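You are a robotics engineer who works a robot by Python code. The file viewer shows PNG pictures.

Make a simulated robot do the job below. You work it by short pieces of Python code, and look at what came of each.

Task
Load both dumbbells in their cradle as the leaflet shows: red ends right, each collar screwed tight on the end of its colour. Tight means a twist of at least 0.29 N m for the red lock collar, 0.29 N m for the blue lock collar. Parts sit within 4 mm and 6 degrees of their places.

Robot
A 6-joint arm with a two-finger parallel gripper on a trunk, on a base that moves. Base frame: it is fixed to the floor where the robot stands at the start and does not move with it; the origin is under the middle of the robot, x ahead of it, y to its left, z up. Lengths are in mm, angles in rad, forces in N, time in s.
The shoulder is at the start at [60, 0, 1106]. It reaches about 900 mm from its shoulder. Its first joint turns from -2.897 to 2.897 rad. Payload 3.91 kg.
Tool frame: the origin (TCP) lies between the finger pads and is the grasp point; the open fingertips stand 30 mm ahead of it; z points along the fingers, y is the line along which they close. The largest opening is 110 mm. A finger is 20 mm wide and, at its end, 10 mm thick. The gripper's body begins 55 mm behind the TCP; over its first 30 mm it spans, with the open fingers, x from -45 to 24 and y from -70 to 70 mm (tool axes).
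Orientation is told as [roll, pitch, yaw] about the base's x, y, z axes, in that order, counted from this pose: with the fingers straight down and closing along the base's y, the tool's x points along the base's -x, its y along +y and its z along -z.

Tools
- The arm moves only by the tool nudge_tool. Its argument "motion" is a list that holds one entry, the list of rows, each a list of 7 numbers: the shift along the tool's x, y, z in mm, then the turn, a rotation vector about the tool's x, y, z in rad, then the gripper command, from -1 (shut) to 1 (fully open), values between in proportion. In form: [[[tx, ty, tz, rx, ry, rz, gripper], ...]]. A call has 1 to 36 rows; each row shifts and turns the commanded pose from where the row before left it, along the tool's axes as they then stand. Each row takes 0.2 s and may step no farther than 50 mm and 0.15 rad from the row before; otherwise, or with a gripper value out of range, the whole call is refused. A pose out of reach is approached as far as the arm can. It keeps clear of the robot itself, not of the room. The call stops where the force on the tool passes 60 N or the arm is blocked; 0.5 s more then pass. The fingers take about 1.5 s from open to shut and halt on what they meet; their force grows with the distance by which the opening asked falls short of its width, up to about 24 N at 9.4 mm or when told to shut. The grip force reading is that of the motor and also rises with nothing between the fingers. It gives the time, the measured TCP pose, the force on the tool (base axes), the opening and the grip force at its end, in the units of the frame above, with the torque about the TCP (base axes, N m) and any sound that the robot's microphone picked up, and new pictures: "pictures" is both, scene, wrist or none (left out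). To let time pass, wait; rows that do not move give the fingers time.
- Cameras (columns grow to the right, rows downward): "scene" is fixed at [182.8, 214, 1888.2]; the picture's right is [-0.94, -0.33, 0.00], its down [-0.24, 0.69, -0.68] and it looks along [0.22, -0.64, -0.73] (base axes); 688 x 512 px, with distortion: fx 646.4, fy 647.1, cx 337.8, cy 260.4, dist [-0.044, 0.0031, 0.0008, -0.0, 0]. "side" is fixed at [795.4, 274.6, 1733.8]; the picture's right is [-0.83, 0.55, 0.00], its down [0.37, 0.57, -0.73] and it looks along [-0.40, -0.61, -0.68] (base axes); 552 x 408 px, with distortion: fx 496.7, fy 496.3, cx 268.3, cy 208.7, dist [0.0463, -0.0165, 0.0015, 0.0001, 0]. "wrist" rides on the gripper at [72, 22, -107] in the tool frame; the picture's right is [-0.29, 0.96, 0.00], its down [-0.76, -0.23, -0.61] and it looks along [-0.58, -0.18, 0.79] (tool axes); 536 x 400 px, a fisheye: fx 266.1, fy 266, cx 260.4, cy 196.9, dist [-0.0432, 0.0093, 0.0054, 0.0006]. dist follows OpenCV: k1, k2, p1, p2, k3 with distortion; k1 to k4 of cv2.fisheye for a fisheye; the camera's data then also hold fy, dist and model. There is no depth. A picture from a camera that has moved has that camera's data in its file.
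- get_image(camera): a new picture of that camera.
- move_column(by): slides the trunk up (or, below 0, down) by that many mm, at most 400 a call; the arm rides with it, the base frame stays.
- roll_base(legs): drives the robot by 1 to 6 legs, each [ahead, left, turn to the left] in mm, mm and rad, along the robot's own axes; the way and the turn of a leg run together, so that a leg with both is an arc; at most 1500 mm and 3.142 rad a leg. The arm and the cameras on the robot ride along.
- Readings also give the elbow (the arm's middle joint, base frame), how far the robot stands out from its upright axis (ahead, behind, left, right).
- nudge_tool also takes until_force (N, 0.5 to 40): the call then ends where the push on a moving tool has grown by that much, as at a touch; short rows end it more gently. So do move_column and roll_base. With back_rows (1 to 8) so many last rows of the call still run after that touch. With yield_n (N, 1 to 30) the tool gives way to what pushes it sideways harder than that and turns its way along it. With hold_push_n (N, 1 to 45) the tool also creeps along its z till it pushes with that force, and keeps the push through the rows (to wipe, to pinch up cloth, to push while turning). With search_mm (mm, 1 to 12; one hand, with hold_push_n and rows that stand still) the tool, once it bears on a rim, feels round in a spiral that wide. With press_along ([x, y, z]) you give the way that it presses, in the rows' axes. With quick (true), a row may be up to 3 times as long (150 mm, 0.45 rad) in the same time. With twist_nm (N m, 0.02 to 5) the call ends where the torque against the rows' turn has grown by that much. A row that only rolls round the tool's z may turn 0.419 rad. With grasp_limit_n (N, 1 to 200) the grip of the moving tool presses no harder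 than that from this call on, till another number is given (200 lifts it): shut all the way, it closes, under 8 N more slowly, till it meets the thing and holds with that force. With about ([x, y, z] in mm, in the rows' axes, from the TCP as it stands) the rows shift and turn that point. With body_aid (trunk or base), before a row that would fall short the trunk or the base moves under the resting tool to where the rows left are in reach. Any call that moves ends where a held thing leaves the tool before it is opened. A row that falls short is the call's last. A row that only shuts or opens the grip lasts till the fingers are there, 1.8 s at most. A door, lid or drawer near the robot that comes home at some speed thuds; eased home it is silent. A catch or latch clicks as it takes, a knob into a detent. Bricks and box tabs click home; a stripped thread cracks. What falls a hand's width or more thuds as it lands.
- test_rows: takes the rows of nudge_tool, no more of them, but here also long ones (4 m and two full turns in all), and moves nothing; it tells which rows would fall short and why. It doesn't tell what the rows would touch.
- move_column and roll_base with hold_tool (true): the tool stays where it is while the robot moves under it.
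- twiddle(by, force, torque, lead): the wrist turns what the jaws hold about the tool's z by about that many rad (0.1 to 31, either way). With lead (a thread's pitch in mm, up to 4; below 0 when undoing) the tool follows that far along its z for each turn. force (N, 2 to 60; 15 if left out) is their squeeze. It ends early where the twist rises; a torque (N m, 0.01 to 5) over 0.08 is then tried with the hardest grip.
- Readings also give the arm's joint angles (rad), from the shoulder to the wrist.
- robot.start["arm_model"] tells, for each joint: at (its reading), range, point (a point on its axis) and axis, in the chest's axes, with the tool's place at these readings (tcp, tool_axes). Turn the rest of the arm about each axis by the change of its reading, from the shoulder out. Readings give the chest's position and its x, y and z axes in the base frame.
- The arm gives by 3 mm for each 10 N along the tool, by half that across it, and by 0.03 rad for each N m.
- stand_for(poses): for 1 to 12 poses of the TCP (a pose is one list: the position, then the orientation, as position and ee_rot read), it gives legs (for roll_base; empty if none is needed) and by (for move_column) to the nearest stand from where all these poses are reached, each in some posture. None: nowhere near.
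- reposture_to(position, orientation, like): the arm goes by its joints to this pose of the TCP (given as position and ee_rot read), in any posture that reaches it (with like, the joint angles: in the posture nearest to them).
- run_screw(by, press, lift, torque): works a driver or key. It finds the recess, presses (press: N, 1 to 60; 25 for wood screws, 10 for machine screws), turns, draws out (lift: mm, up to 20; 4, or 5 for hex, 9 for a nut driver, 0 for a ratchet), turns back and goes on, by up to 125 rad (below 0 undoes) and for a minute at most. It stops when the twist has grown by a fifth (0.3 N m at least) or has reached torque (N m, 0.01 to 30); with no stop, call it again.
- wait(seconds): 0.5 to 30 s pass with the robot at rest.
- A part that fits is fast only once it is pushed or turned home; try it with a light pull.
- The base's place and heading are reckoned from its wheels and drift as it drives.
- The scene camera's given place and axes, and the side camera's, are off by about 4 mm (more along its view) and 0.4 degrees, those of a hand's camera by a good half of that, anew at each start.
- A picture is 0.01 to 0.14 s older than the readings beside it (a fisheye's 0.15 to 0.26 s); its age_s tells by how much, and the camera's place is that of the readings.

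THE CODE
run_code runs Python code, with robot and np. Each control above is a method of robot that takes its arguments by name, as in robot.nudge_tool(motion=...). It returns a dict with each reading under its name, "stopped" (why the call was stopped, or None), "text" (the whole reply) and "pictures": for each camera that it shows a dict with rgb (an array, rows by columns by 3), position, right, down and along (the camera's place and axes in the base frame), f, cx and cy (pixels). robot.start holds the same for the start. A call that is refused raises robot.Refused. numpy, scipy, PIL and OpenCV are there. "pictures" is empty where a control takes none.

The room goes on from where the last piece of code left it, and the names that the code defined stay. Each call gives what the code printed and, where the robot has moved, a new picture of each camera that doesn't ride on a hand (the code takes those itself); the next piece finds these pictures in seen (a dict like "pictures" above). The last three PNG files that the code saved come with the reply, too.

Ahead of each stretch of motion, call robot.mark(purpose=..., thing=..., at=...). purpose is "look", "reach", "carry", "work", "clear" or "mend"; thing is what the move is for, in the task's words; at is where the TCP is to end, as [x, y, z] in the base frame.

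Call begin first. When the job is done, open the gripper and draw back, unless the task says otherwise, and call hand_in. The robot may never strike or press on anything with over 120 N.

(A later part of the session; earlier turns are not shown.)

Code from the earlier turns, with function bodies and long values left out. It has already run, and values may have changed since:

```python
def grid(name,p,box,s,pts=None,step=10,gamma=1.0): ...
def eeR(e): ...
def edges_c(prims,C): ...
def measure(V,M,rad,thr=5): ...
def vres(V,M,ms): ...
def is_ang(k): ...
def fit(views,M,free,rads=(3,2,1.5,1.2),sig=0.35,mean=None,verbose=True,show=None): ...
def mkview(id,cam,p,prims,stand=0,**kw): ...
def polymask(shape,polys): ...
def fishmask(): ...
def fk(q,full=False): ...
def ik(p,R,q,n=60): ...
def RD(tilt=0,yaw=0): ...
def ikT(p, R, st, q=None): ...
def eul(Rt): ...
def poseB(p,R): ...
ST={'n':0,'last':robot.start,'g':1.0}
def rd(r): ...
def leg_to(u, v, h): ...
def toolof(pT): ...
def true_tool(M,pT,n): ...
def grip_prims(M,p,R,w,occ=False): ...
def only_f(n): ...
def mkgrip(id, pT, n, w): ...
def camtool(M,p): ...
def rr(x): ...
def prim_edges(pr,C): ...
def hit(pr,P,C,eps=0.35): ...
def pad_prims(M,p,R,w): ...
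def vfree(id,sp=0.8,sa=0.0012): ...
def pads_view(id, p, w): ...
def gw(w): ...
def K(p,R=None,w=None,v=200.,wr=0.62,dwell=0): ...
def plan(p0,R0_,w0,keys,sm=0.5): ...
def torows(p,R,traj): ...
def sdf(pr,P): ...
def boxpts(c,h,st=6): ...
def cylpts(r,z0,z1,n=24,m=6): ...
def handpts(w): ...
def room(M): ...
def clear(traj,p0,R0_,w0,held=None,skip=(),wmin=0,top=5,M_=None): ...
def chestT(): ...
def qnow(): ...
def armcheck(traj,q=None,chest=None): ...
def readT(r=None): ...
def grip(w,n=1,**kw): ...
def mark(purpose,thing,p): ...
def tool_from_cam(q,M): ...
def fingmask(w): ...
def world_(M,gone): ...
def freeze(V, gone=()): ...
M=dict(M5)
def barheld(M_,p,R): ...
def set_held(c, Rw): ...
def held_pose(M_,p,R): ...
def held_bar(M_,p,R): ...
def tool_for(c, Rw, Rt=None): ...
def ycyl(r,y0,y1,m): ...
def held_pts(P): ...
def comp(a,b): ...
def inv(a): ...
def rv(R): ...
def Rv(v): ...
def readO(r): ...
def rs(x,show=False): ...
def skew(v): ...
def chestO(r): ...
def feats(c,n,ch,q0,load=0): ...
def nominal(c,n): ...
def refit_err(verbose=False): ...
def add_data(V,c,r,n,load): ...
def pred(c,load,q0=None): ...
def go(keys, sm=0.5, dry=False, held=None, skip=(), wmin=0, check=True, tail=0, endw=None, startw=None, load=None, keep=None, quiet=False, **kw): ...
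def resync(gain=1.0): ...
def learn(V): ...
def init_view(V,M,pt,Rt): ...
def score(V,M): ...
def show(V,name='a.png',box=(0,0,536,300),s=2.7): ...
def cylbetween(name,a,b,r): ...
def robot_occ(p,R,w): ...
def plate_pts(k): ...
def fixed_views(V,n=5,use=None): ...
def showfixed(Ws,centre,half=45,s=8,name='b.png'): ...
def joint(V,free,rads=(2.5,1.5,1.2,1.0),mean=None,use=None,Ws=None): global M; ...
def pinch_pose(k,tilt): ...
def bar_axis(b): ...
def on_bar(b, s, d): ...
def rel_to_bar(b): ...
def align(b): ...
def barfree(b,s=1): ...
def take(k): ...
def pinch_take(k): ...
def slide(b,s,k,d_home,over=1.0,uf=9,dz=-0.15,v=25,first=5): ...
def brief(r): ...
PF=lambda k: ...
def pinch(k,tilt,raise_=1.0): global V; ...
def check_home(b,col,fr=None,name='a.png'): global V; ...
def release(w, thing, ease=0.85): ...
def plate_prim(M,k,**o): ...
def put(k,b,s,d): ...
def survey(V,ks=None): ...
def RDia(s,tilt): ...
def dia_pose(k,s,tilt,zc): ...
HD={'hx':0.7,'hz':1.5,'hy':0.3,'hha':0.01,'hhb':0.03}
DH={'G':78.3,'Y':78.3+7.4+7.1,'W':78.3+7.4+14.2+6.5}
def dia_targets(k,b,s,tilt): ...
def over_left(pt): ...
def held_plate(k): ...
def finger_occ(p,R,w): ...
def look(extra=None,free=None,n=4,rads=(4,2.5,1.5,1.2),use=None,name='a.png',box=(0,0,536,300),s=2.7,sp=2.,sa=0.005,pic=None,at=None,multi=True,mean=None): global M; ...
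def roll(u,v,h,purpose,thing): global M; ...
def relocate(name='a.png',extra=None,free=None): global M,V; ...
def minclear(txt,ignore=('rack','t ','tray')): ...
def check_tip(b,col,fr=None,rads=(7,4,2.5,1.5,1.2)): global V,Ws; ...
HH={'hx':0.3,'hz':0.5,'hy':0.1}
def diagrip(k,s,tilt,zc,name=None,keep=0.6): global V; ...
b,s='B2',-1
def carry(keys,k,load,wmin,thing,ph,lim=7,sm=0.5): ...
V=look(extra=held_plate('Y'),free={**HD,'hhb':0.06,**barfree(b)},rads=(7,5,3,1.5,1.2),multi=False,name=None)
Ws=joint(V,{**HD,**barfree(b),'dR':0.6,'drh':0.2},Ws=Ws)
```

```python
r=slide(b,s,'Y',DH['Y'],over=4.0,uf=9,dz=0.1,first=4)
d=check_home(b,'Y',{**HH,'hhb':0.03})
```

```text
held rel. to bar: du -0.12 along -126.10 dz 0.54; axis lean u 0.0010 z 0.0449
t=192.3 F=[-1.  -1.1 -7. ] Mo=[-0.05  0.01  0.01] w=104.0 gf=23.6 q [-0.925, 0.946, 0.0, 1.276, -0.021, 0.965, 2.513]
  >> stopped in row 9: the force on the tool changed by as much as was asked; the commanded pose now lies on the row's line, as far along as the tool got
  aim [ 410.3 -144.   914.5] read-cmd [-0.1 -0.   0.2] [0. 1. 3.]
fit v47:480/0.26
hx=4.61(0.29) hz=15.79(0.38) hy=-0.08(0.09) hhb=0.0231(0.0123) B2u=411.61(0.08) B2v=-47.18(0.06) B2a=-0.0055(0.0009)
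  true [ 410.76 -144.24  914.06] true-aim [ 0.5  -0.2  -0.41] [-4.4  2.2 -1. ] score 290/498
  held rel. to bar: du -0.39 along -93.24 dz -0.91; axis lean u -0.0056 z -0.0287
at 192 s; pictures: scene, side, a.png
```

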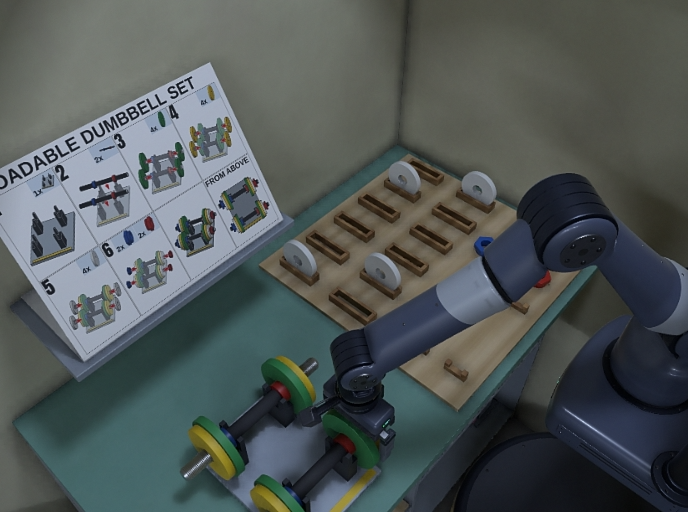

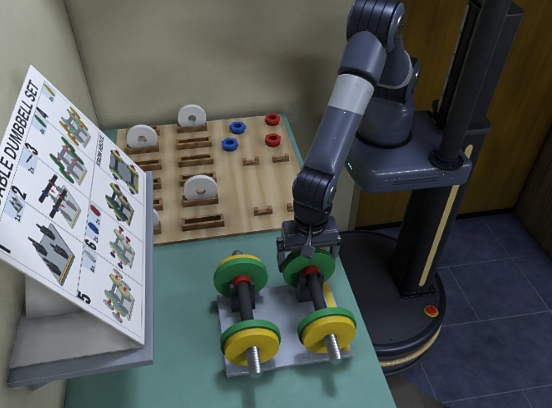

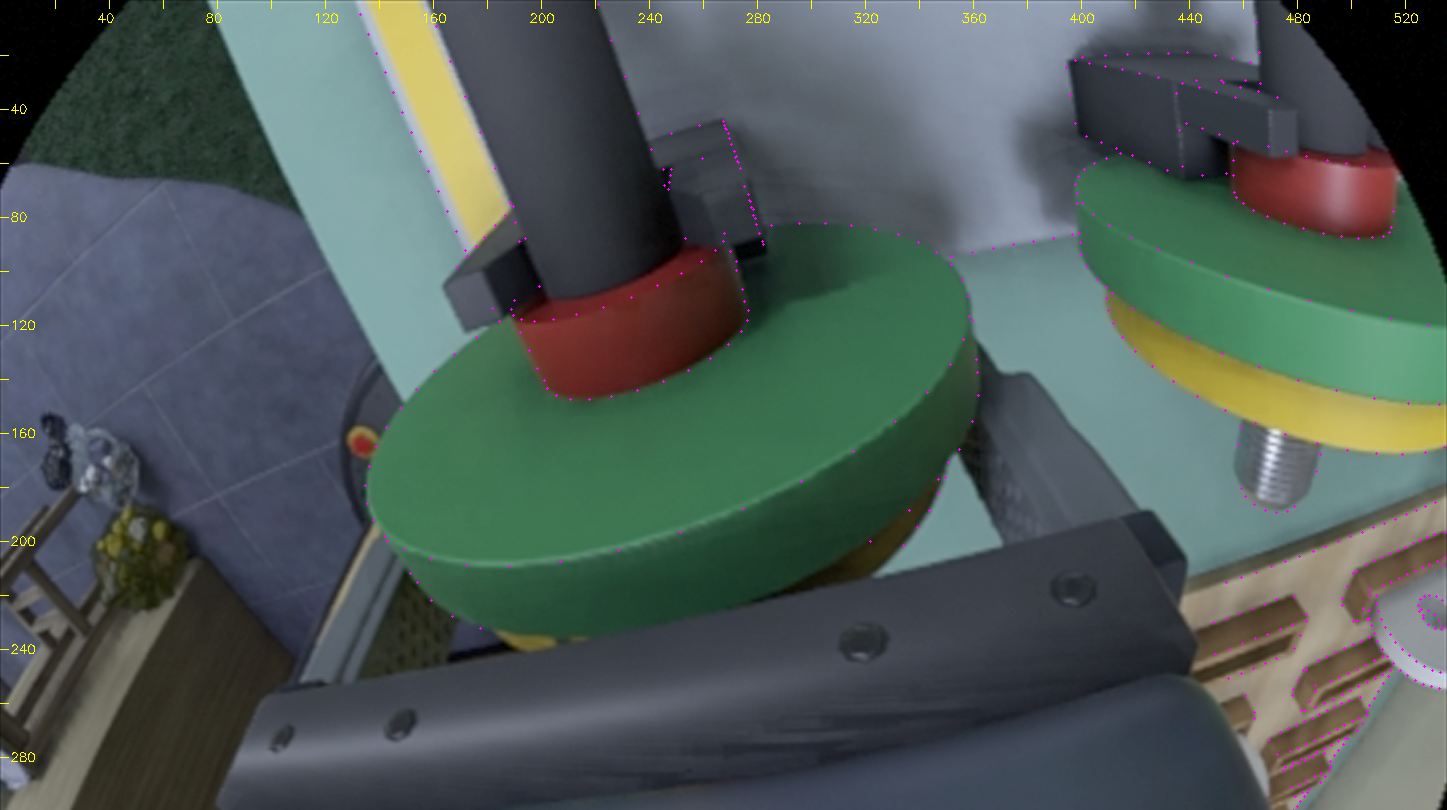

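```python
put('Y4',b,s,93.2); M['B2u']=410.9; M['B2b']=0.002; M['B2a']=-0.006
release(110,'fourth yellow plate')
k='W4'; s=-1; tg,Rg=dia_pose(k,s,9,15)
mark('reach','white plate',tg)
p0=ST['p']
keys=[K(p0+[0,-26,6],v=70),K(p0+[30,-130,80],v=200),K((640,-590,990),Rg,102,v=235),K(tg-Rg[:,2]*105,v=200),K(tg-Rg[:,2]*52,v=100)]
tr=go(keys,dry=True)
go(keys,check=False)
V=look(free=PF(k)); learn(V)
Ws=survey(V,['Y4','G2','Y3','G1'])
```

```text
t=192.9 F=[-0.3 -0.3 -1.6] Mo=[ 0.   -0.03  0.  ] w=110.2 gf=0.1 q [-0.925, 0.949, 0.0, 1.274, -0.021, 0.962, 2.513]
24 rows; fing/Y4 2.7@1 fing/G2 4.1@0 body/G2 12.3@0 fing/W4 18.0@23 body/Y4 19.3@0 fing/G1 25.0@0 fing/Y3 30.2@0
   ikerr 0.0 qmin [-0.93  0.63  0.42 -0.06  0.88  1.27] qmax [0.29 1.33 1.58 0.04 1.28 2.52] maxstep 0.18 arm:{}
   every row is in reach
t=198.2 F=[-0.5  0.1  0.5] Mo=[-0.01 -0.03 -0.01] w=102.2 gf=0.0 q [0.281, 1.328, 0.0, 0.433, 0.049, 1.241, 1.281]
  aim [ 771.3 -747.4  935.6] read-cmd [ 1.  -1.1 -1.8] [ 5.  -3.1  3.9]
fit v48:395/0.24
W4u=782.33(0.10) W4v=-743.38(0.12) W4z=869.36(0.22) W4a=-0.0031(0.0019) W4b=-0.0084(0.0026)
  true [ 772.26 -748.37  934.68] true-aim [ 0.91 -0.99 -0.95] [ 2.9 -1.4  1.2] score 260/405
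fit v48:393/0.24 v48scene:1859/0.14 v48side:1646/0.16
B1u=562.12(0.06) B1v=-46.29(0.07) B1z=898.92(0.12) B1a=-0.0109(0.0005) B1b=0.0016(0.0008) B2u=410.93(0.05) B2v=-47.14(0.09) B2z=899.20(0.14) B2a=-0.0056(0.0006) B2b=0.0020(0.0008) cu=486.30(0.08) cv=-46.79(0.08) cyaw=0.0020(0.0010) Y4d=93.01(0.30) Y4a=0.0016(0.0047) Y4b=0.0020(0.0072) G2d=78.26(0.14) G2a=-0.0006(0.0026) G2b=-0.0043(0.0027) Y3d=93.14(0.31) Y3a=-0.0026(0.0051) Y3b=0.0087(0.0071) G1d=78.26(0.14) G1a=-0.0034(0.0026) G1b=-0.0050(0.0028)
  true [ 772.27 -748.4   934.64] shift [ 0.01 -0.03 -0.04]
at 198 s; pictures: scene, side, a.png
```

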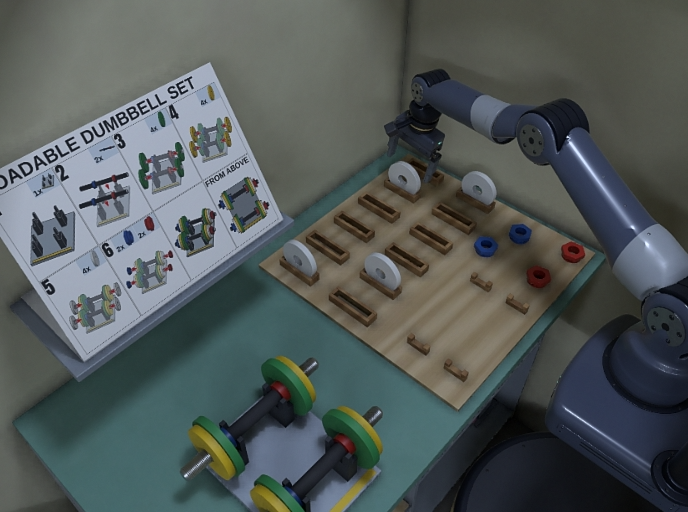

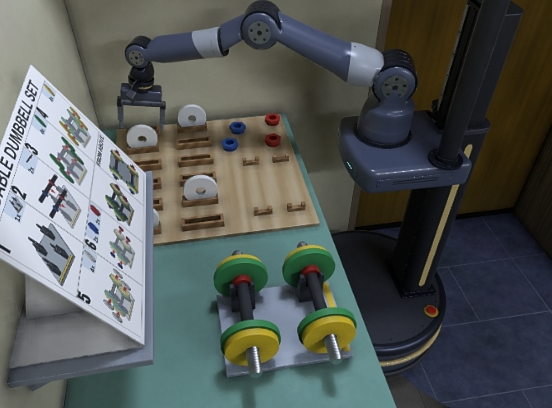

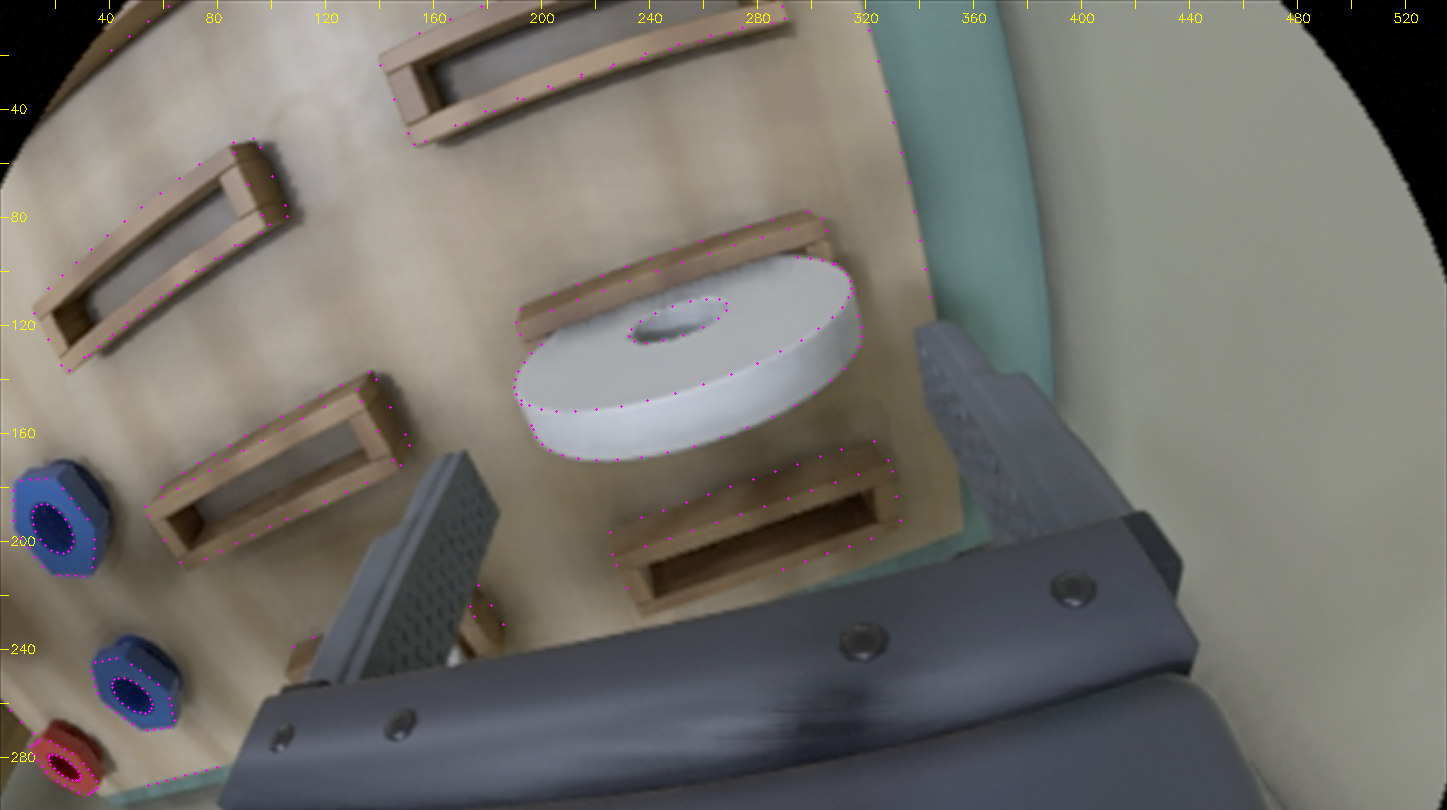

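```python
diagrip(k,s,9,15.5,keep=0.8)
b,s='B1',-1; M['dR']=0.; M['drh']=-0.2
pt,ph,Rt=dia_targets(k,b,s,0)
p0=ST['p']
keys=[K(p0+[0,0,36],v=65),K(p0+[-90,70,90],v=160),K((590,-460,1002),Rt,v=180),K(pt+[3,-80,28],v=170),K(pt+[0,-26,0],v=130),K(pt,v=50)]
carry(keys,k,5,90,'white plate',ph,sm=0.7)
HW={**HD,'dR':0.3}
d=check_tip(b,'W',HW)
```

```text
7 rows; fing/rack 5.6@6 fing/W4 5.9@4 fing/tray 21.3@6 body/W4 25.5@6 fing/table 29.3@6 body/wallB 95.4@6 body/wallR 103.4@0
t=200.9 F=[-1.2  1.8 -0.2] Mo=[0.03 0.07 0.03] w=88.7 gf=24.4 q [0.274, 1.438, 0.0, 0.356, 0.044, 1.213, 1.286]
  aim [ 779.9 -748.   884.7] read-cmd [ 1.2  1.3 -2.2] [5.6 1.2 3.9]
fit v49:282/0.22
W4u=782.45(0.10) W4v=-743.76(0.12) W4z=869.42(0.17) W4a=-0.0007(0.0018) W4b=-0.0030(0.0026)
  true [ 780.26 -747.43  884.64] true-aim [ 0.35  0.56 -0.03] [-3.8  1.8 -0.4] score 193/295
in hand [ 3.73 -0.19 15.36]
28 held/B1t 8.8@25 held/B1e 11.2@25 fing/rack 20.4@0 held/W1 23.6@12 held/rack 28.6@3 fing/B1e 34.3@25 fing/B1t 36.2@25 held/table 37.4@23 fing/tray 38.1@0 fing/table 46.1@0 body/Y3 47.3@25 fing/W1 49.6@14
ikerr 0.0 qmin [-0.64  0.77  0.36 -0.    1.    1.28] qmax [0.28 1.43 1.33 0.04 1.23 2.22] maxstep 0.15 arm:{}
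t=206.8 F=[ 1.  -0.2 -4.9] Mo=[-0.07 -0.01  0.01] w=88.7 gf=23.9 q [-0.634, 1.058, 0.0, 1.049, 0.014, 1.045, 2.21]
  aim [ 560.5 -215.1  914. ] read-cmd [-0.  -0.5 -1.6] [1.7 1.1 2.5]
fit v50:404/0.30
hx=3.54(0.27) hz=15.98(0.54) hy=-0.34(0.12) hha=0.0007(0.0015) hhb=0.0054(0.0015) dR=0.18(0.20) B1u=561.41(0.23) B1v=-46.10(0.08) B1z=898.57(0.17) B1a=-0.0086(0.0009) B1b=0.0026(0.0008)
  true [ 559.03 -215.99  915.12] true-aim [-1.44 -0.9   1.11] [ 1.6 -0.  -1.1] score 250/416
  held rel. to bar: du -1.25 along -166.32 dz 1.02; axis lean u 0.0035 z 0.0061
fit v50:399/0.28 v50scene:1231/0.13 v50side:1413/0.17
hx=3.45(0.12) hz=16.33(0.22) hy=-0.40(0.06) hha=-0.0000(0.0015) hhb=0.0073(0.0014) dR=0.27(0.09) B1u=562.12(0.05) B1v=-46.29(0.05) B1z=898.83(0.08) B1a=-0.0107(0.0004) B1b=0.0026(0.0005)
  true [ 559.41 -216.13  915.28] shift [ 0.38 -0.14  0.16]
  held rel. to bar: du -1.29 along -166.35 dz 0.57; axis lean u 0.0033 z 0.0093
at 207 s; pictures: scene, side, a.png, b.png
```

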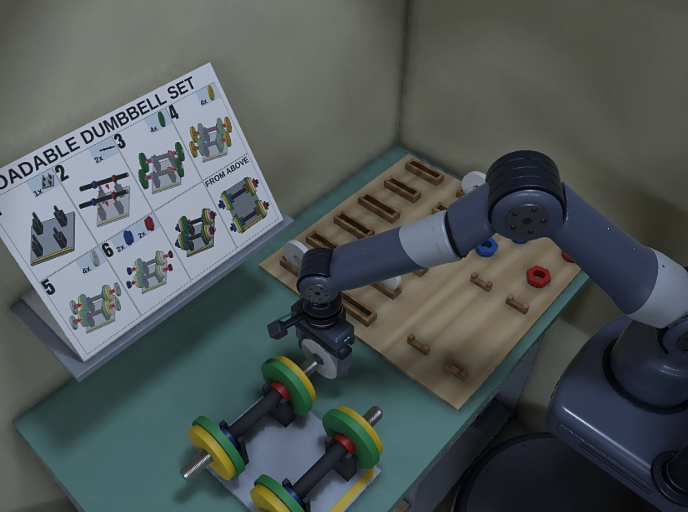

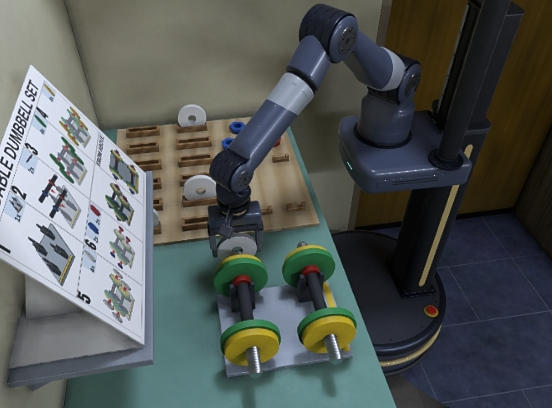

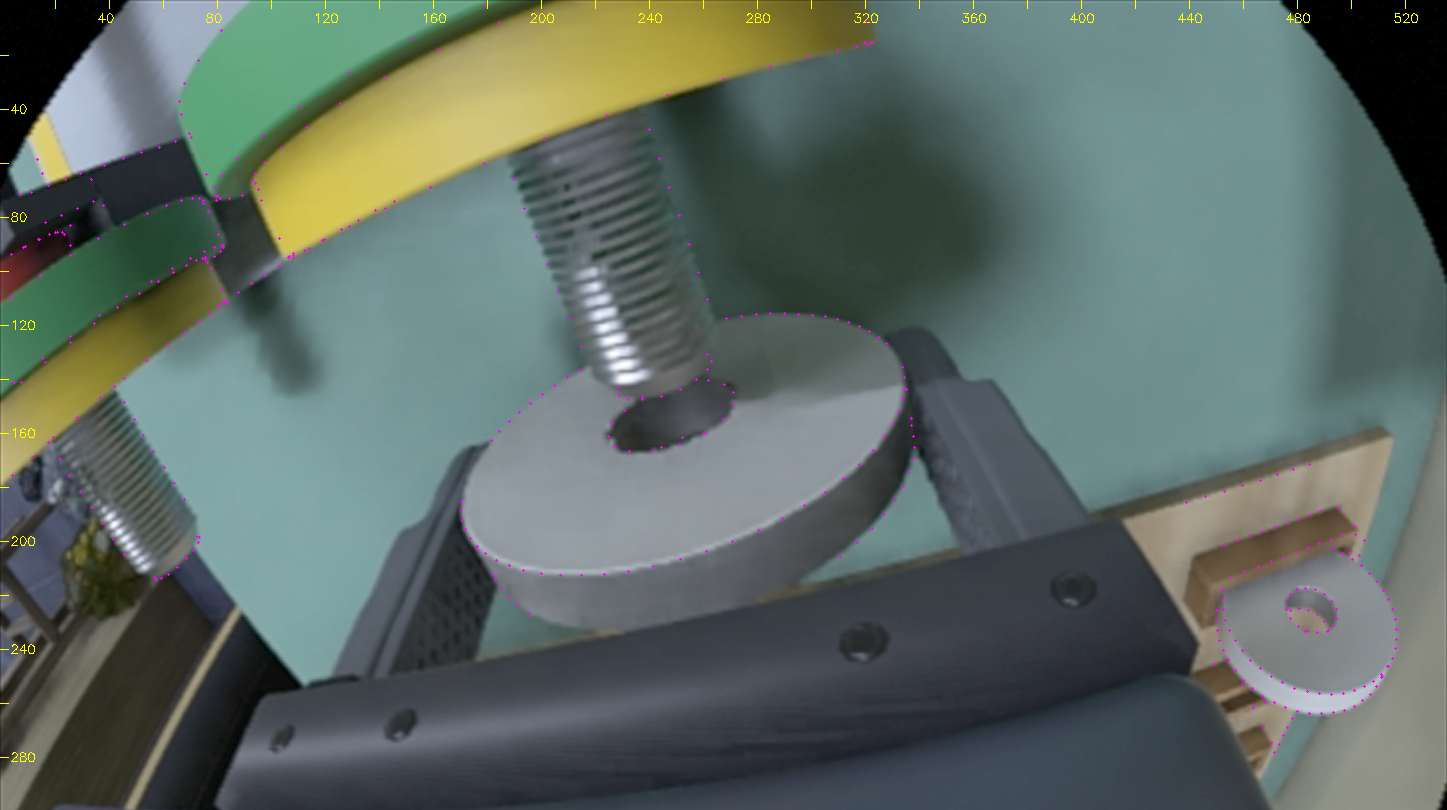

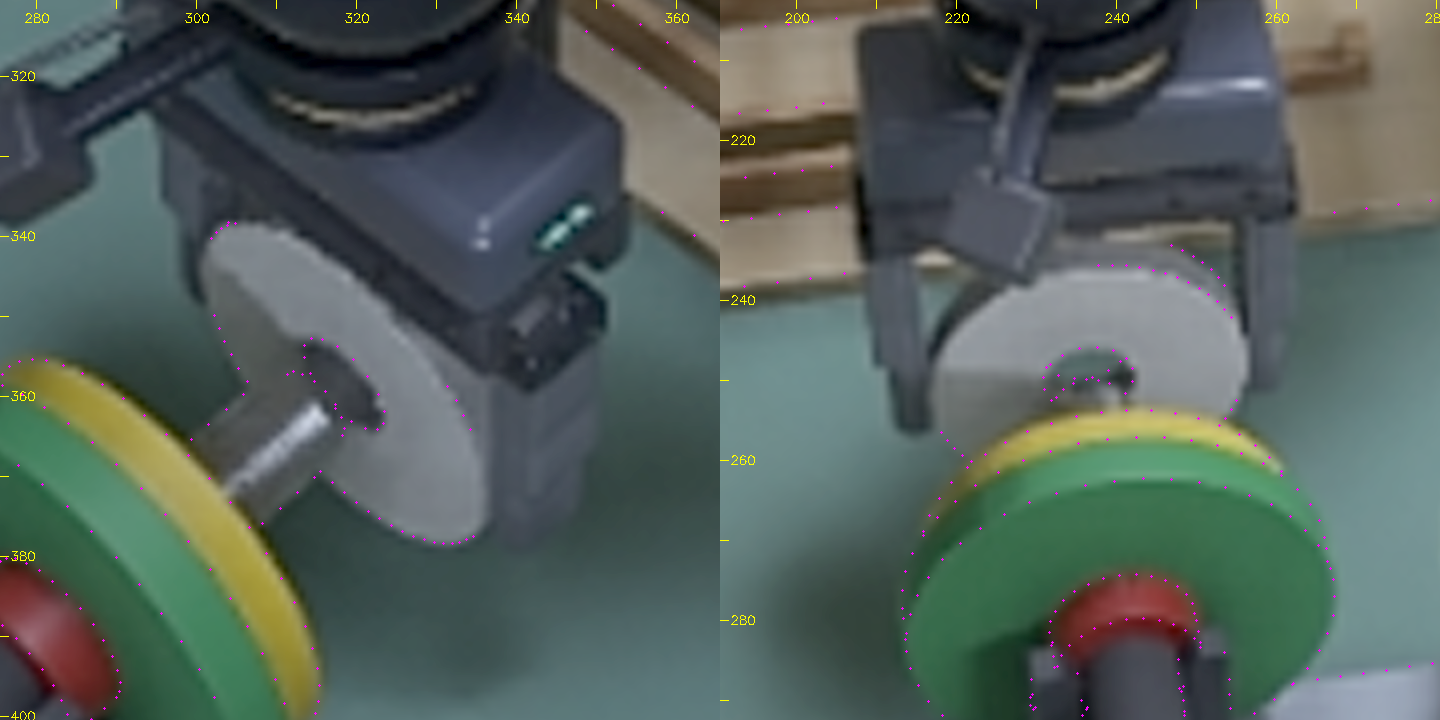

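```python
r=slide(b,s,'W',DH['W'],over=4.0,uf=9,dz=0.0,first=4)
d=check_home(b,'W',{**HH,'hhb':0.02}); print(DH)
```

```text
held rel. to bar: du -1.29 along -166.35 dz 0.57; axis lean u 0.0033 z 0.0093
t=210.5 F=[-0.6 -1.  -4.2] Mo=[-0.09 -0.01 -0.04] w=88.7 gf=23.7 q [-0.71, 1.157, 0.0, 0.84, 0.003, 1.161, 2.293]
  >> stopped in row 15: the force on the tool changed by as much as was asked; the commanded pose now lies on the row's line, as far along as the tool got
  aim [ 561.3 -158.2  914.9] read-cmd [-1.5  0.  -1. ] [ 0.   0.2 -0.8]
fit v51:450/0.27
hx=3.55(0.27) hz=16.55(0.24) hy=-0.46(0.08) hhb=0.0051(0.0089) B1u=562.14(0.09) B1v=-46.15(0.06) B1a=-0.0113(0.0009)
  true [ 560.89 -156.27  914.7 ] true-aim [-0.43  1.95 -0.18] [-4.3 -0.2 -1.7] score 275/468
  held rel. to bar: du -0.47 along -106.74 dz -0.44; axis lean u 0.0008 z -0.0064
{'G': 78.3, 'Y': 92.8, 'W': 106.4}
at 211 s; pictures: scene, side, a.png
```

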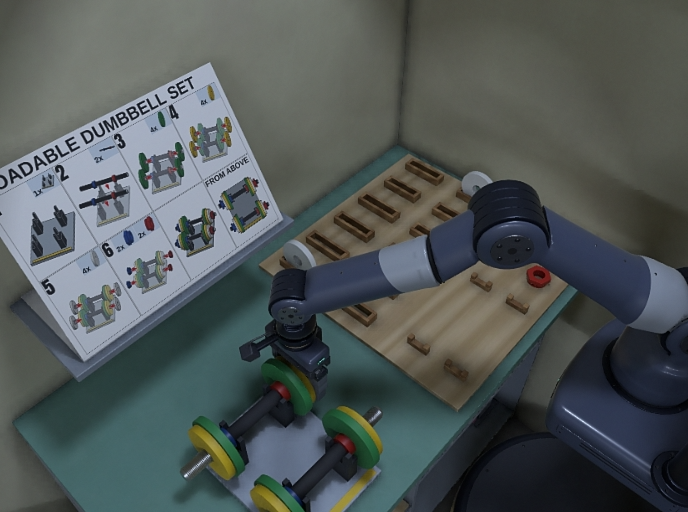

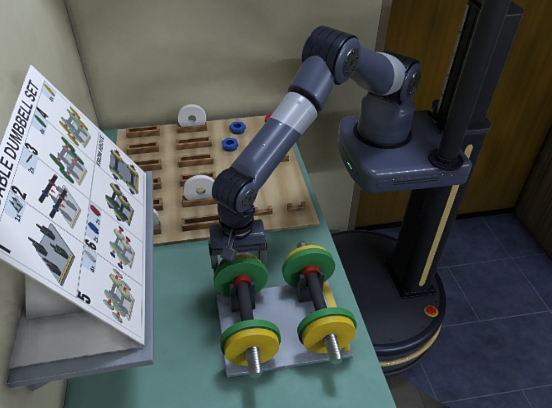

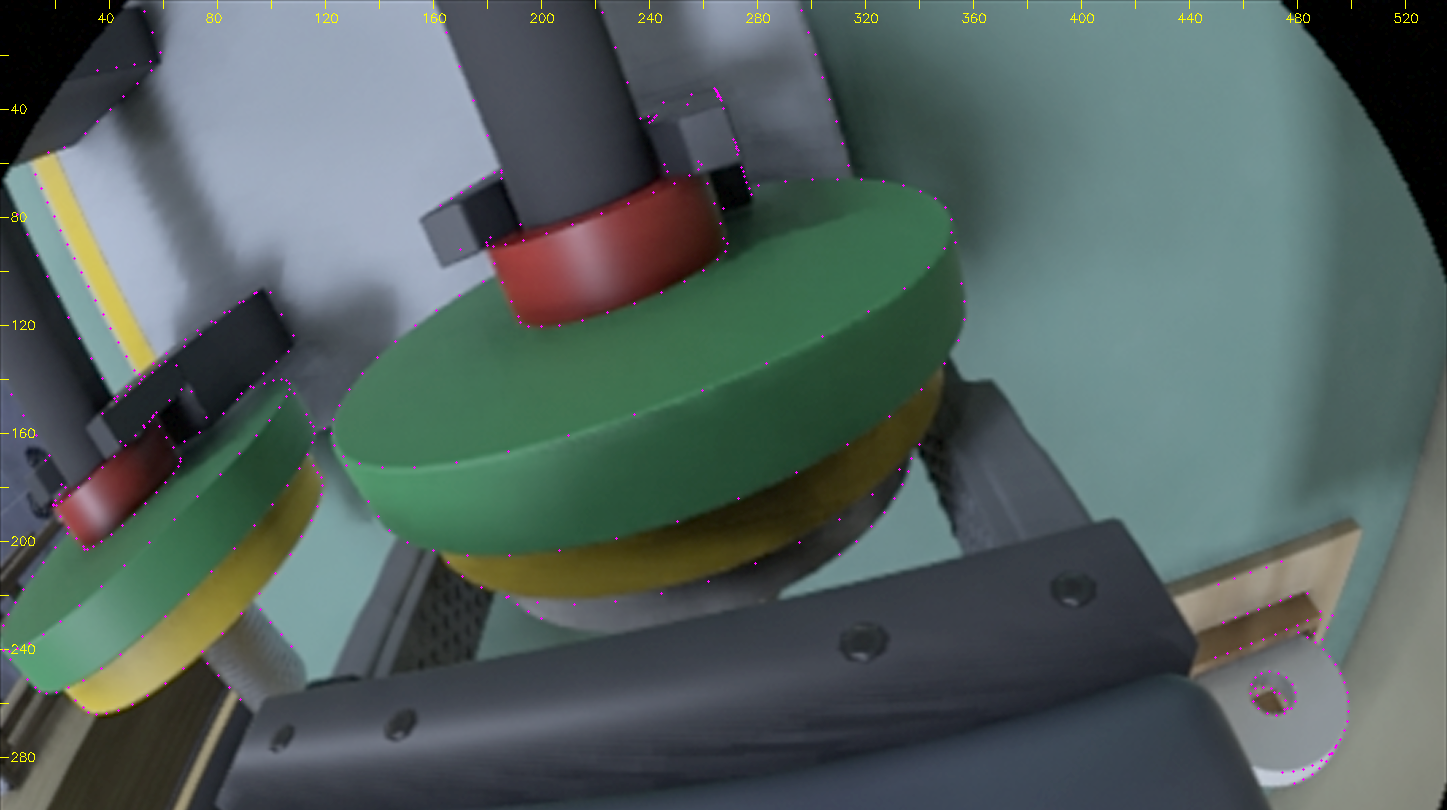

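```python
put('W4',b,s,106.6)
release(102,'white plate')
k='W2'; s=-1; tg,Rg=dia_pose(k,s,0,14)
mark('reach','second white plate',tg)
p0=ST['p']
keys=[K(p0+[0,-26,6],v=70),K(p0+[0,-130,65],v=200),K((585,-640,985),Rg,102,v=235),K(tg-Rg[:,2]*100+[0,8,0],v=200),K(tg-Rg[:,2]*52+[0,1,0],v=100)]
tr=go(keys,dry=True)
go(keys,check=False)
V=look(free=PF(k)); learn(V)
Ws=survey(V,['W4','Y3'])
```

```text
t=211.7 F=[-0.  -0.2 -1.2] Mo=[-0.    0.03  0.01] w=102.0 gf=0.1 q [-0.71, 1.159, 0.0, 0.838, 0.003, 1.159, 2.293]
23 rows; fing/Y3 2.6@0 fing/W4 5.9@1 body/G1 14.5@0 body/wallR 14.8@22 fing/G1 17.1@0 fing/W2 17.4@22 body/Y3 20.5@0
   ikerr 0.0 qmin [-0.71  0.74  0.84 -0.01  1.    1.09] qmax [0.48 1.15 1.42 0.   1.2  2.29] maxstep 0.10 arm:{'wallR': 16}
   every row is in reach
t=216.6 F=[-0.3  0.4 -0.1] Mo=[0.01 0.   0.01] w=102.0 gf=0.1 q [0.475, 1.08, 0.0, 0.934, -0.003, 1.138, 1.103]
  aim [ 625.6 -837.2  935.6] read-cmd [ 1.6  0.2 -3.2] [ 1.3 -3.3  1.3]
fit v52:379/0.31
W2u=626.30(0.11) W2v=-834.40(0.11) W2z=869.97(0.22) W2a=-0.0012(0.0020) W2b=-0.0087(0.0025)
  true [ 626.48 -836.9   936.1 ] true-aim [0.9  0.34 0.51] [ 1.7 -3.6  0.3] score 236/384
fit v52:377/0.31 v52scene:1833/0.13 v52side:1630/0.16
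B1u=562.11(0.06) B1v=-46.29(0.06) B1z=898.85(0.12) B1a=-0.0109(0.0005) B1b=0.0020(0.0007) B2u=410.94(0.05) B2v=-47.15(0.08) B2z=899.19(0.13) B2a=-0.0055(0.0006) B2b=0.0019(0.0007) cu=486.32(0.08) cv=-46.80(0.08) cyaw=0.0020(0.0010) W4d=106.28(0.30) W4a=0.0022(0.0058) W4b=0.0042(0.0080) Y3d=92.25(0.31) Y3a=-0.0028(0.0052) Y3b=0.0099(0.0071)
  true [ 626.48 -836.91  936.1 ] shift [-0.   -0.01 -0.  ]
at 217 s; pictures: scene, side, a.png
```

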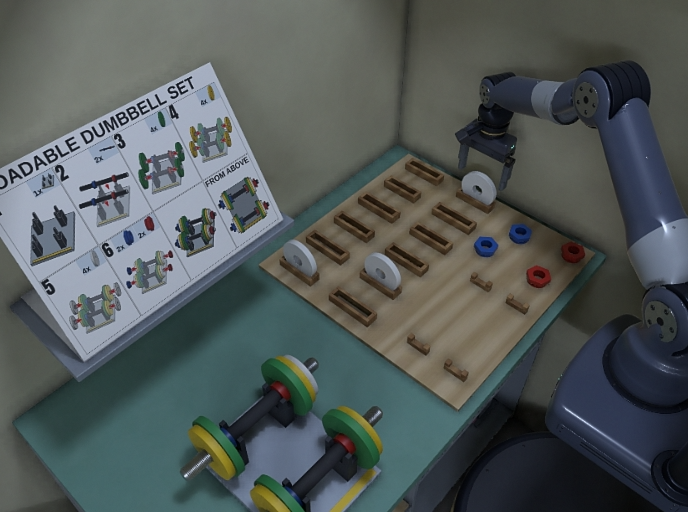

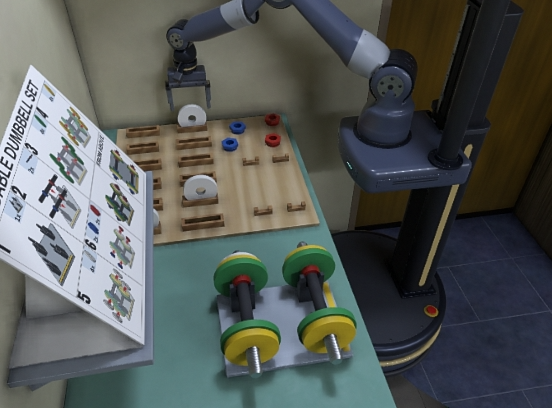

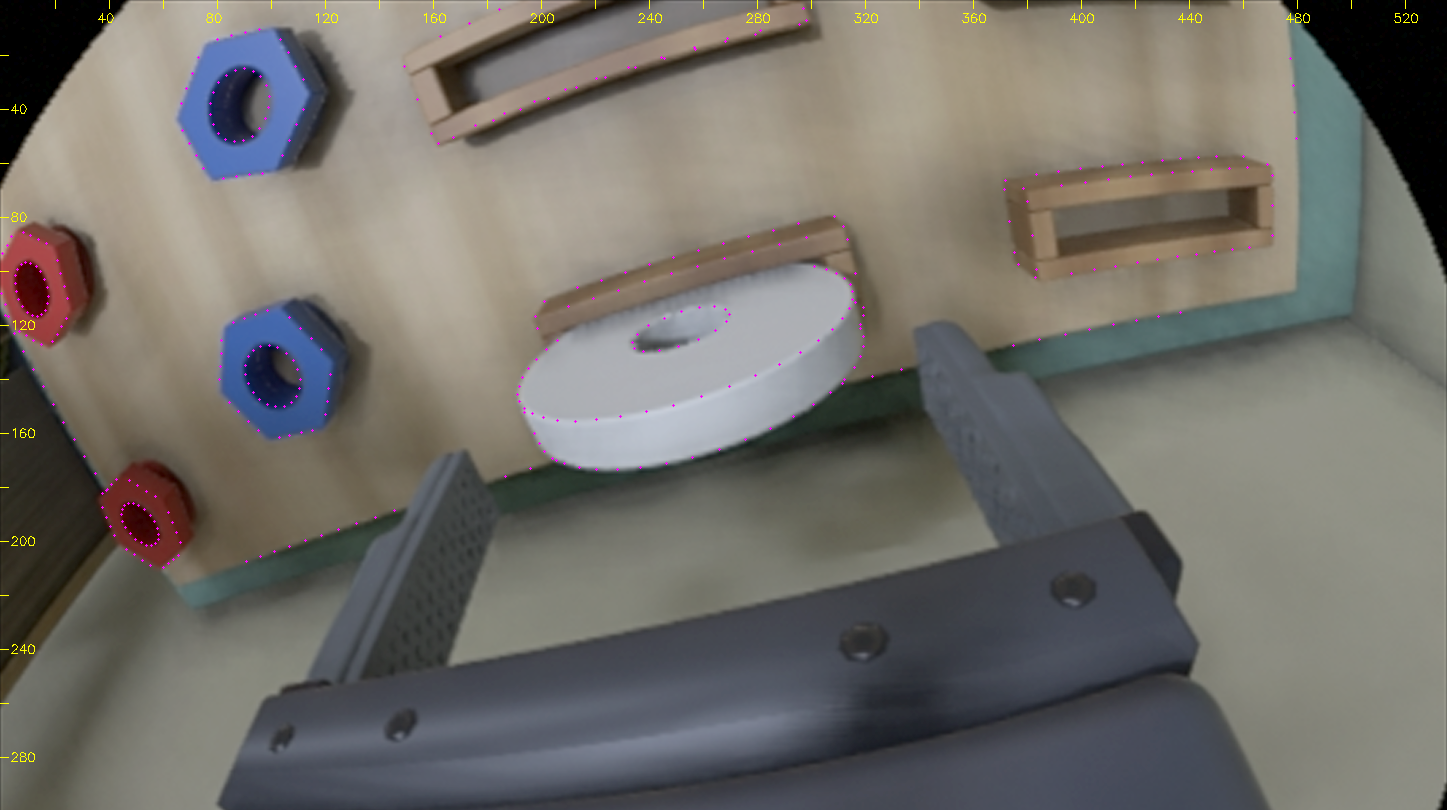

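```python
VCOL=V; M['Y3d']=92.9
diagrip(k,s,0,14,keep=0.8)
b,s='B2',-1; M['dR']=0.1; M['drh']=-0.2
pt,ph,Rt=dia_targets(k,b,s,0)
p0=ST['p']
keys=[K(p0+[0,0,36],v=65),K(p0+[-60,70,65],v=160),K(pt+[30,-190,38],Rt,v=185),K(pt+[0,-28,0],v=150),K(pt,v=50)]
carry(keys,k,5,90,'second white plate',ph,sm=0.7)
d=check_tip(b,'W',HW)
grid('c.png',VCOL['raw'],(0,0,150,220),6,gamma=0.6);
```

```text
7 rows; fing/W2 6.0@6 fing/rack 11.1@6 body/wallR 13.0@3 body/W2 24.0@6 fing/tray 29.7@6 fing/table 37.7@6 fing/wallR 47.0@3
t=219.3 F=[ 2.5 -0.5  0.3] Mo=[-0.01 -0.05 -0.02] w=88.7 gf=23.6 q [0.478, 1.164, 0.0, 0.937, -0.005, 1.052, 1.101]
  aim [ 626.3 -839.   884. ] read-cmd [ 1.9  1.  -3.3] [ 3.  -3.8  1.6]
fit v53:308/0.34
W2u=626.16(0.10) W2v=-834.42(0.10) W2z=869.83(0.15) W2a=0.0005(0.0017) W2b=-0.0041(0.0024)
  true [ 626.35 -838.91  882.25] true-aim [ 0.05  0.1  -1.72] [-3.2 -2.5 -0.1] score 181/312
in hand [ 4.53 -0.22 12.4 ]
29 held/B2t 8.8@26 held/B2e 11.2@26 body/wallR 13.5@0 fing/rack 25.1@0 held/rack 25.2@3 fing/B2e 34.6@26 fing/B2t 36.3@26 held/table 37.6@24 fing/tray 43.7@0 fing/wallR 47.4@0 body/Y4 47.5@26 body/G2 51.6@25
ikerr 0.0 qmin [-0.83  0.59  0.93 -0.01  0.72  1.09] qmax [0.48 1.16 1.83 0.02 1.08 2.39] maxstep 0.11 arm:{'wallR': 15}
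t=225.4 F=[ 0.2 -0.8 -4.4] Mo=[-0.01  0.01  0.02] w=88.5 gf=24.1 q [-0.82, 0.836, 0.0, 1.525, 0.017, 0.791, 2.384]
  aim [ 410.2 -216.8  911.3] read-cmd [ 0.5  0.4 -0.4] [-4.1  1.1  5.6]
fit v54:440/0.24
hx=4.26(0.27) hz=13.11(0.54) hy=-0.29(0.12) hha=0.0050(0.0013) hhb=-0.0370(0.0012) dR=0.20(0.21) B2u=410.97(0.25) B2v=-47.22(0.09) B2z=898.86(0.22) B2a=-0.0090(0.0009) B2b=0.0032(0.0008)
  true [ 409.56 -217.13  912.02] true-aim [-0.66 -0.35  0.75] [-3.1  1.4  2.3] score 278/446
  held rel. to bar: du -0.21 along -165.65 dz 0.59; axis lean u -0.0109 z -0.0414
fit v54:441/0.26 v54scene:1569/0.14 v54side:1586/0.17
hx=4.49(0.14) hz=12.75(0.26) hy=-0.18(0.06) hha=0.0051(0.0012) hhb=-0.0365(0.0012) dR=0.06(0.10) B2u=410.92(0.05) B2v=-47.20(0.06) B2z=899.08(0.10) B2a=-0.0065(0.0005) B2b=0.0028(0.0006)
  true [ 409.69 -217.1   912.06] shift [0.13 0.03 0.04]
  held rel. to bar: du -0.35 along -165.43 dz 0.69; axis lean u -0.0084 z -0.0413
at 225 s; pictures: scene, side, a.png, b.png, c.png
```

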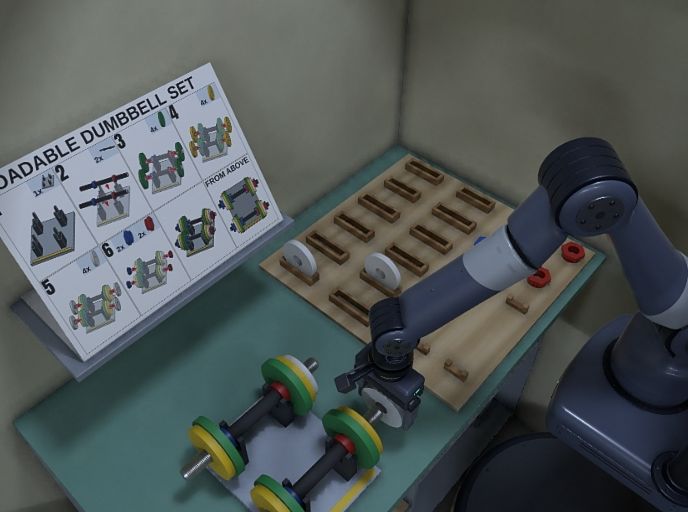

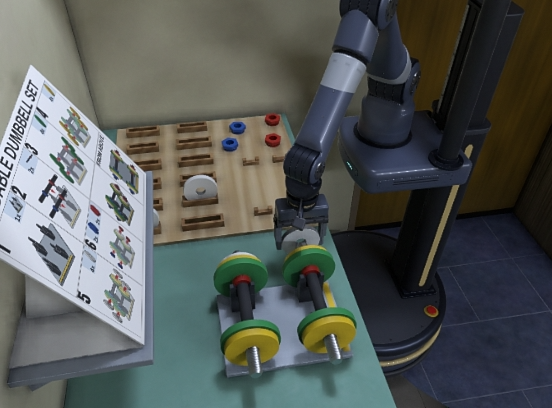

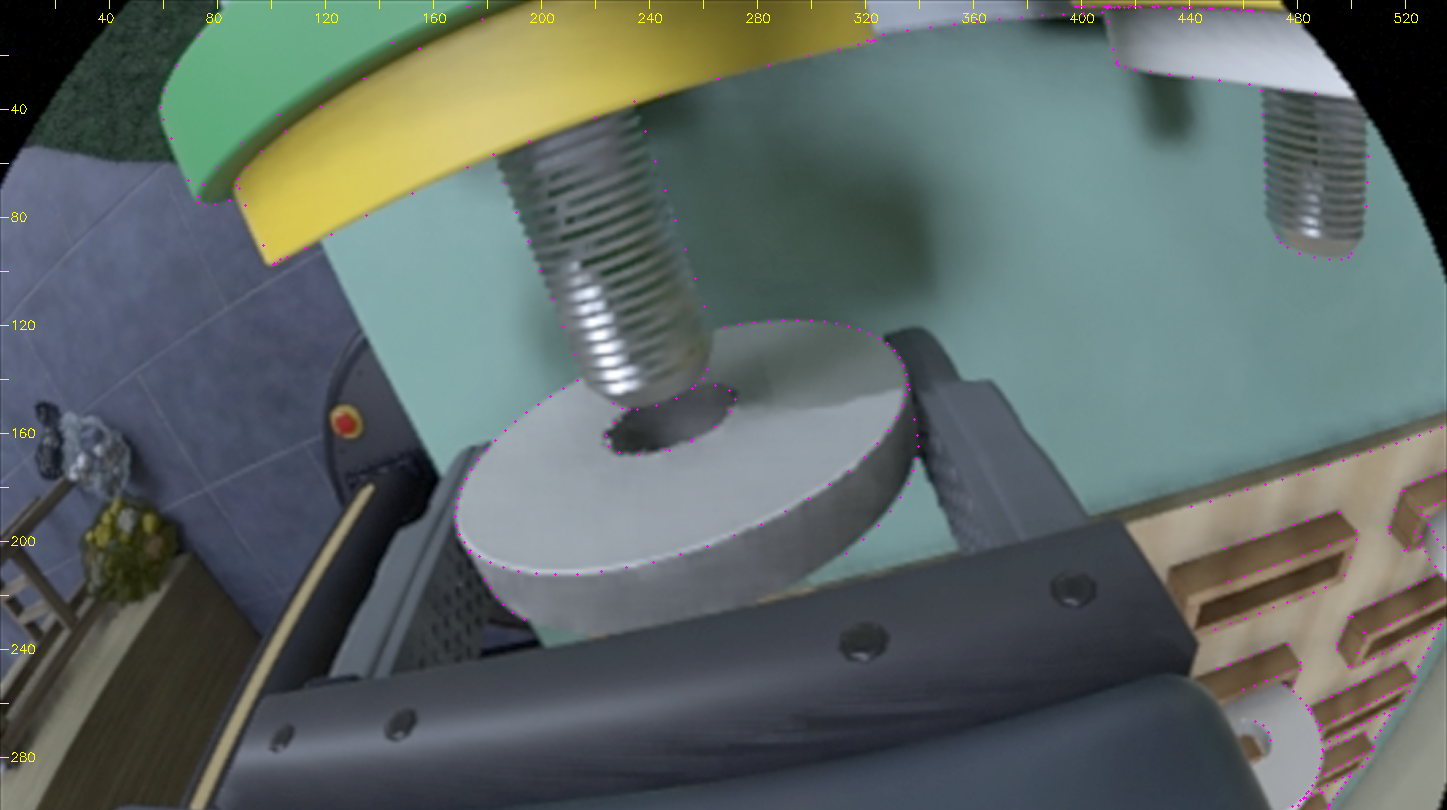

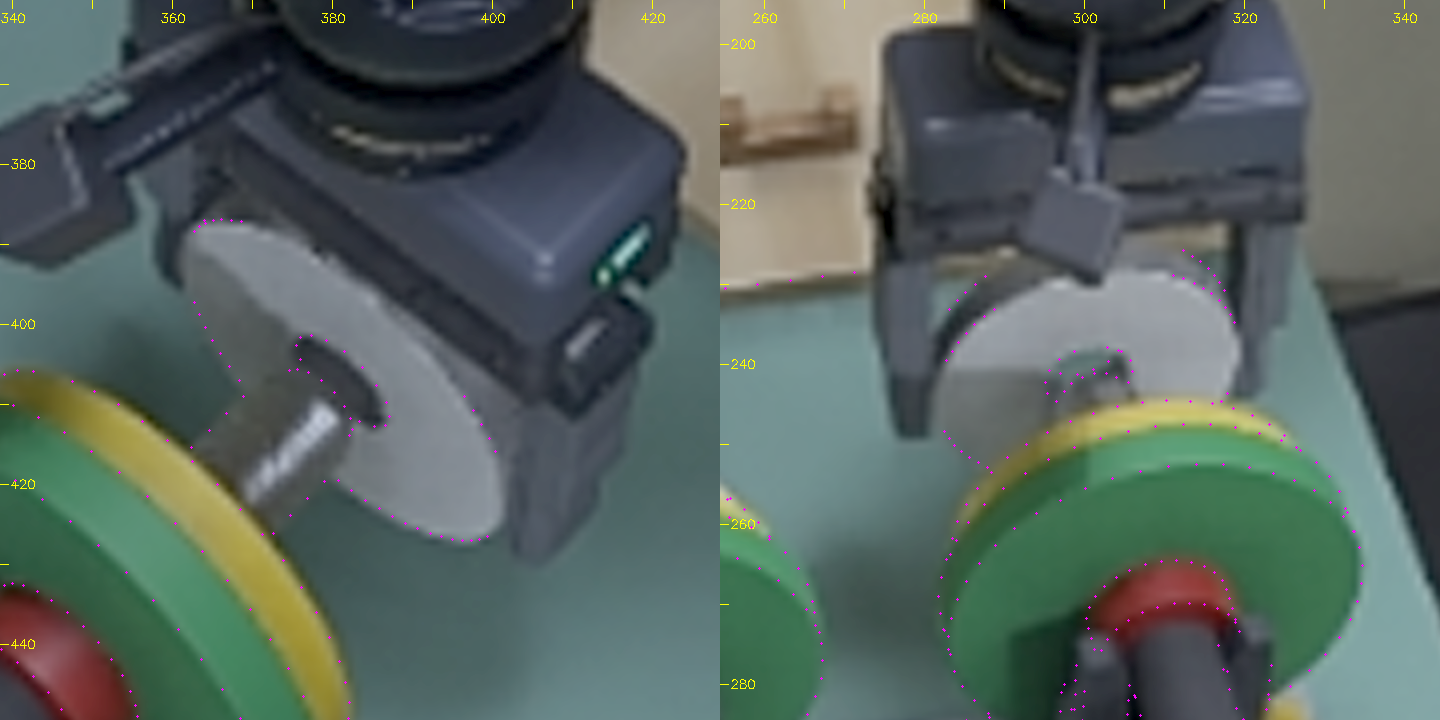

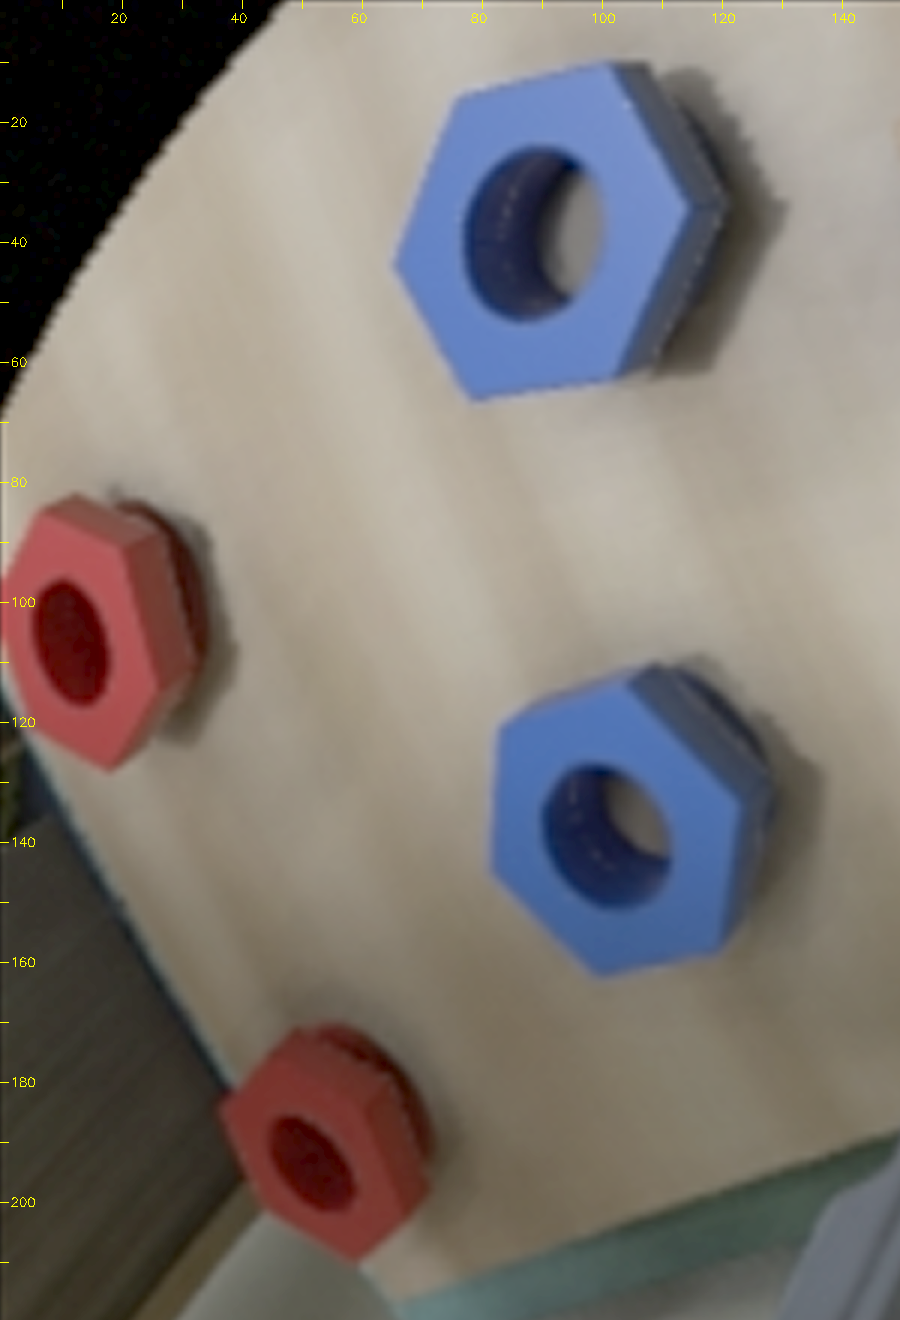

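```python
r=slide(b,s,'W',DH['W'],over=4.0,uf=9,dz=0.0,first=5)
d=check_home(b,'W',{**HH,'hhb':0.02})
```

```text
held rel. to bar: du -0.35 along -165.43 dz 0.69; axis lean u -0.0084 z -0.0413
t=228.9 F=[-0.4 -0.5 -5.7] Mo=[-0.08  0.03  0.06] w=88.5 gf=23.6 q [-0.887, 0.901, 0.0, 1.388, 0.052, 0.822, 2.44]
  >> stopped in row 14: the force on the tool changed by as much as was asked; the commanded pose now lies on the row's line, as far along as the tool got
  aim [ 410.4 -159.7  911.3] read-cmd [-0.6  0.  -0.8] [ 3.9 -2.4  2. ]
fit v55:538/0.35
hx=4.75(0.27) hz=12.87(0.23) hy=-0.28(0.08) hhb=-0.0516(0.0085) B2u=411.15(0.08) B2v=-47.19(0.05) B2a=-0.0076(0.0009)
  true [ 410.05 -158.75  910.7 ] true-aim [-0.33  0.95 -0.64] [ 6.1 -7.4 -4.2] score 295/551
  held rel. to bar: du -0.43 along -106.23 dz -0.72; axis lean u 0.0031 z -0.0091
at 229 s; pictures: scene, side, a.png
```

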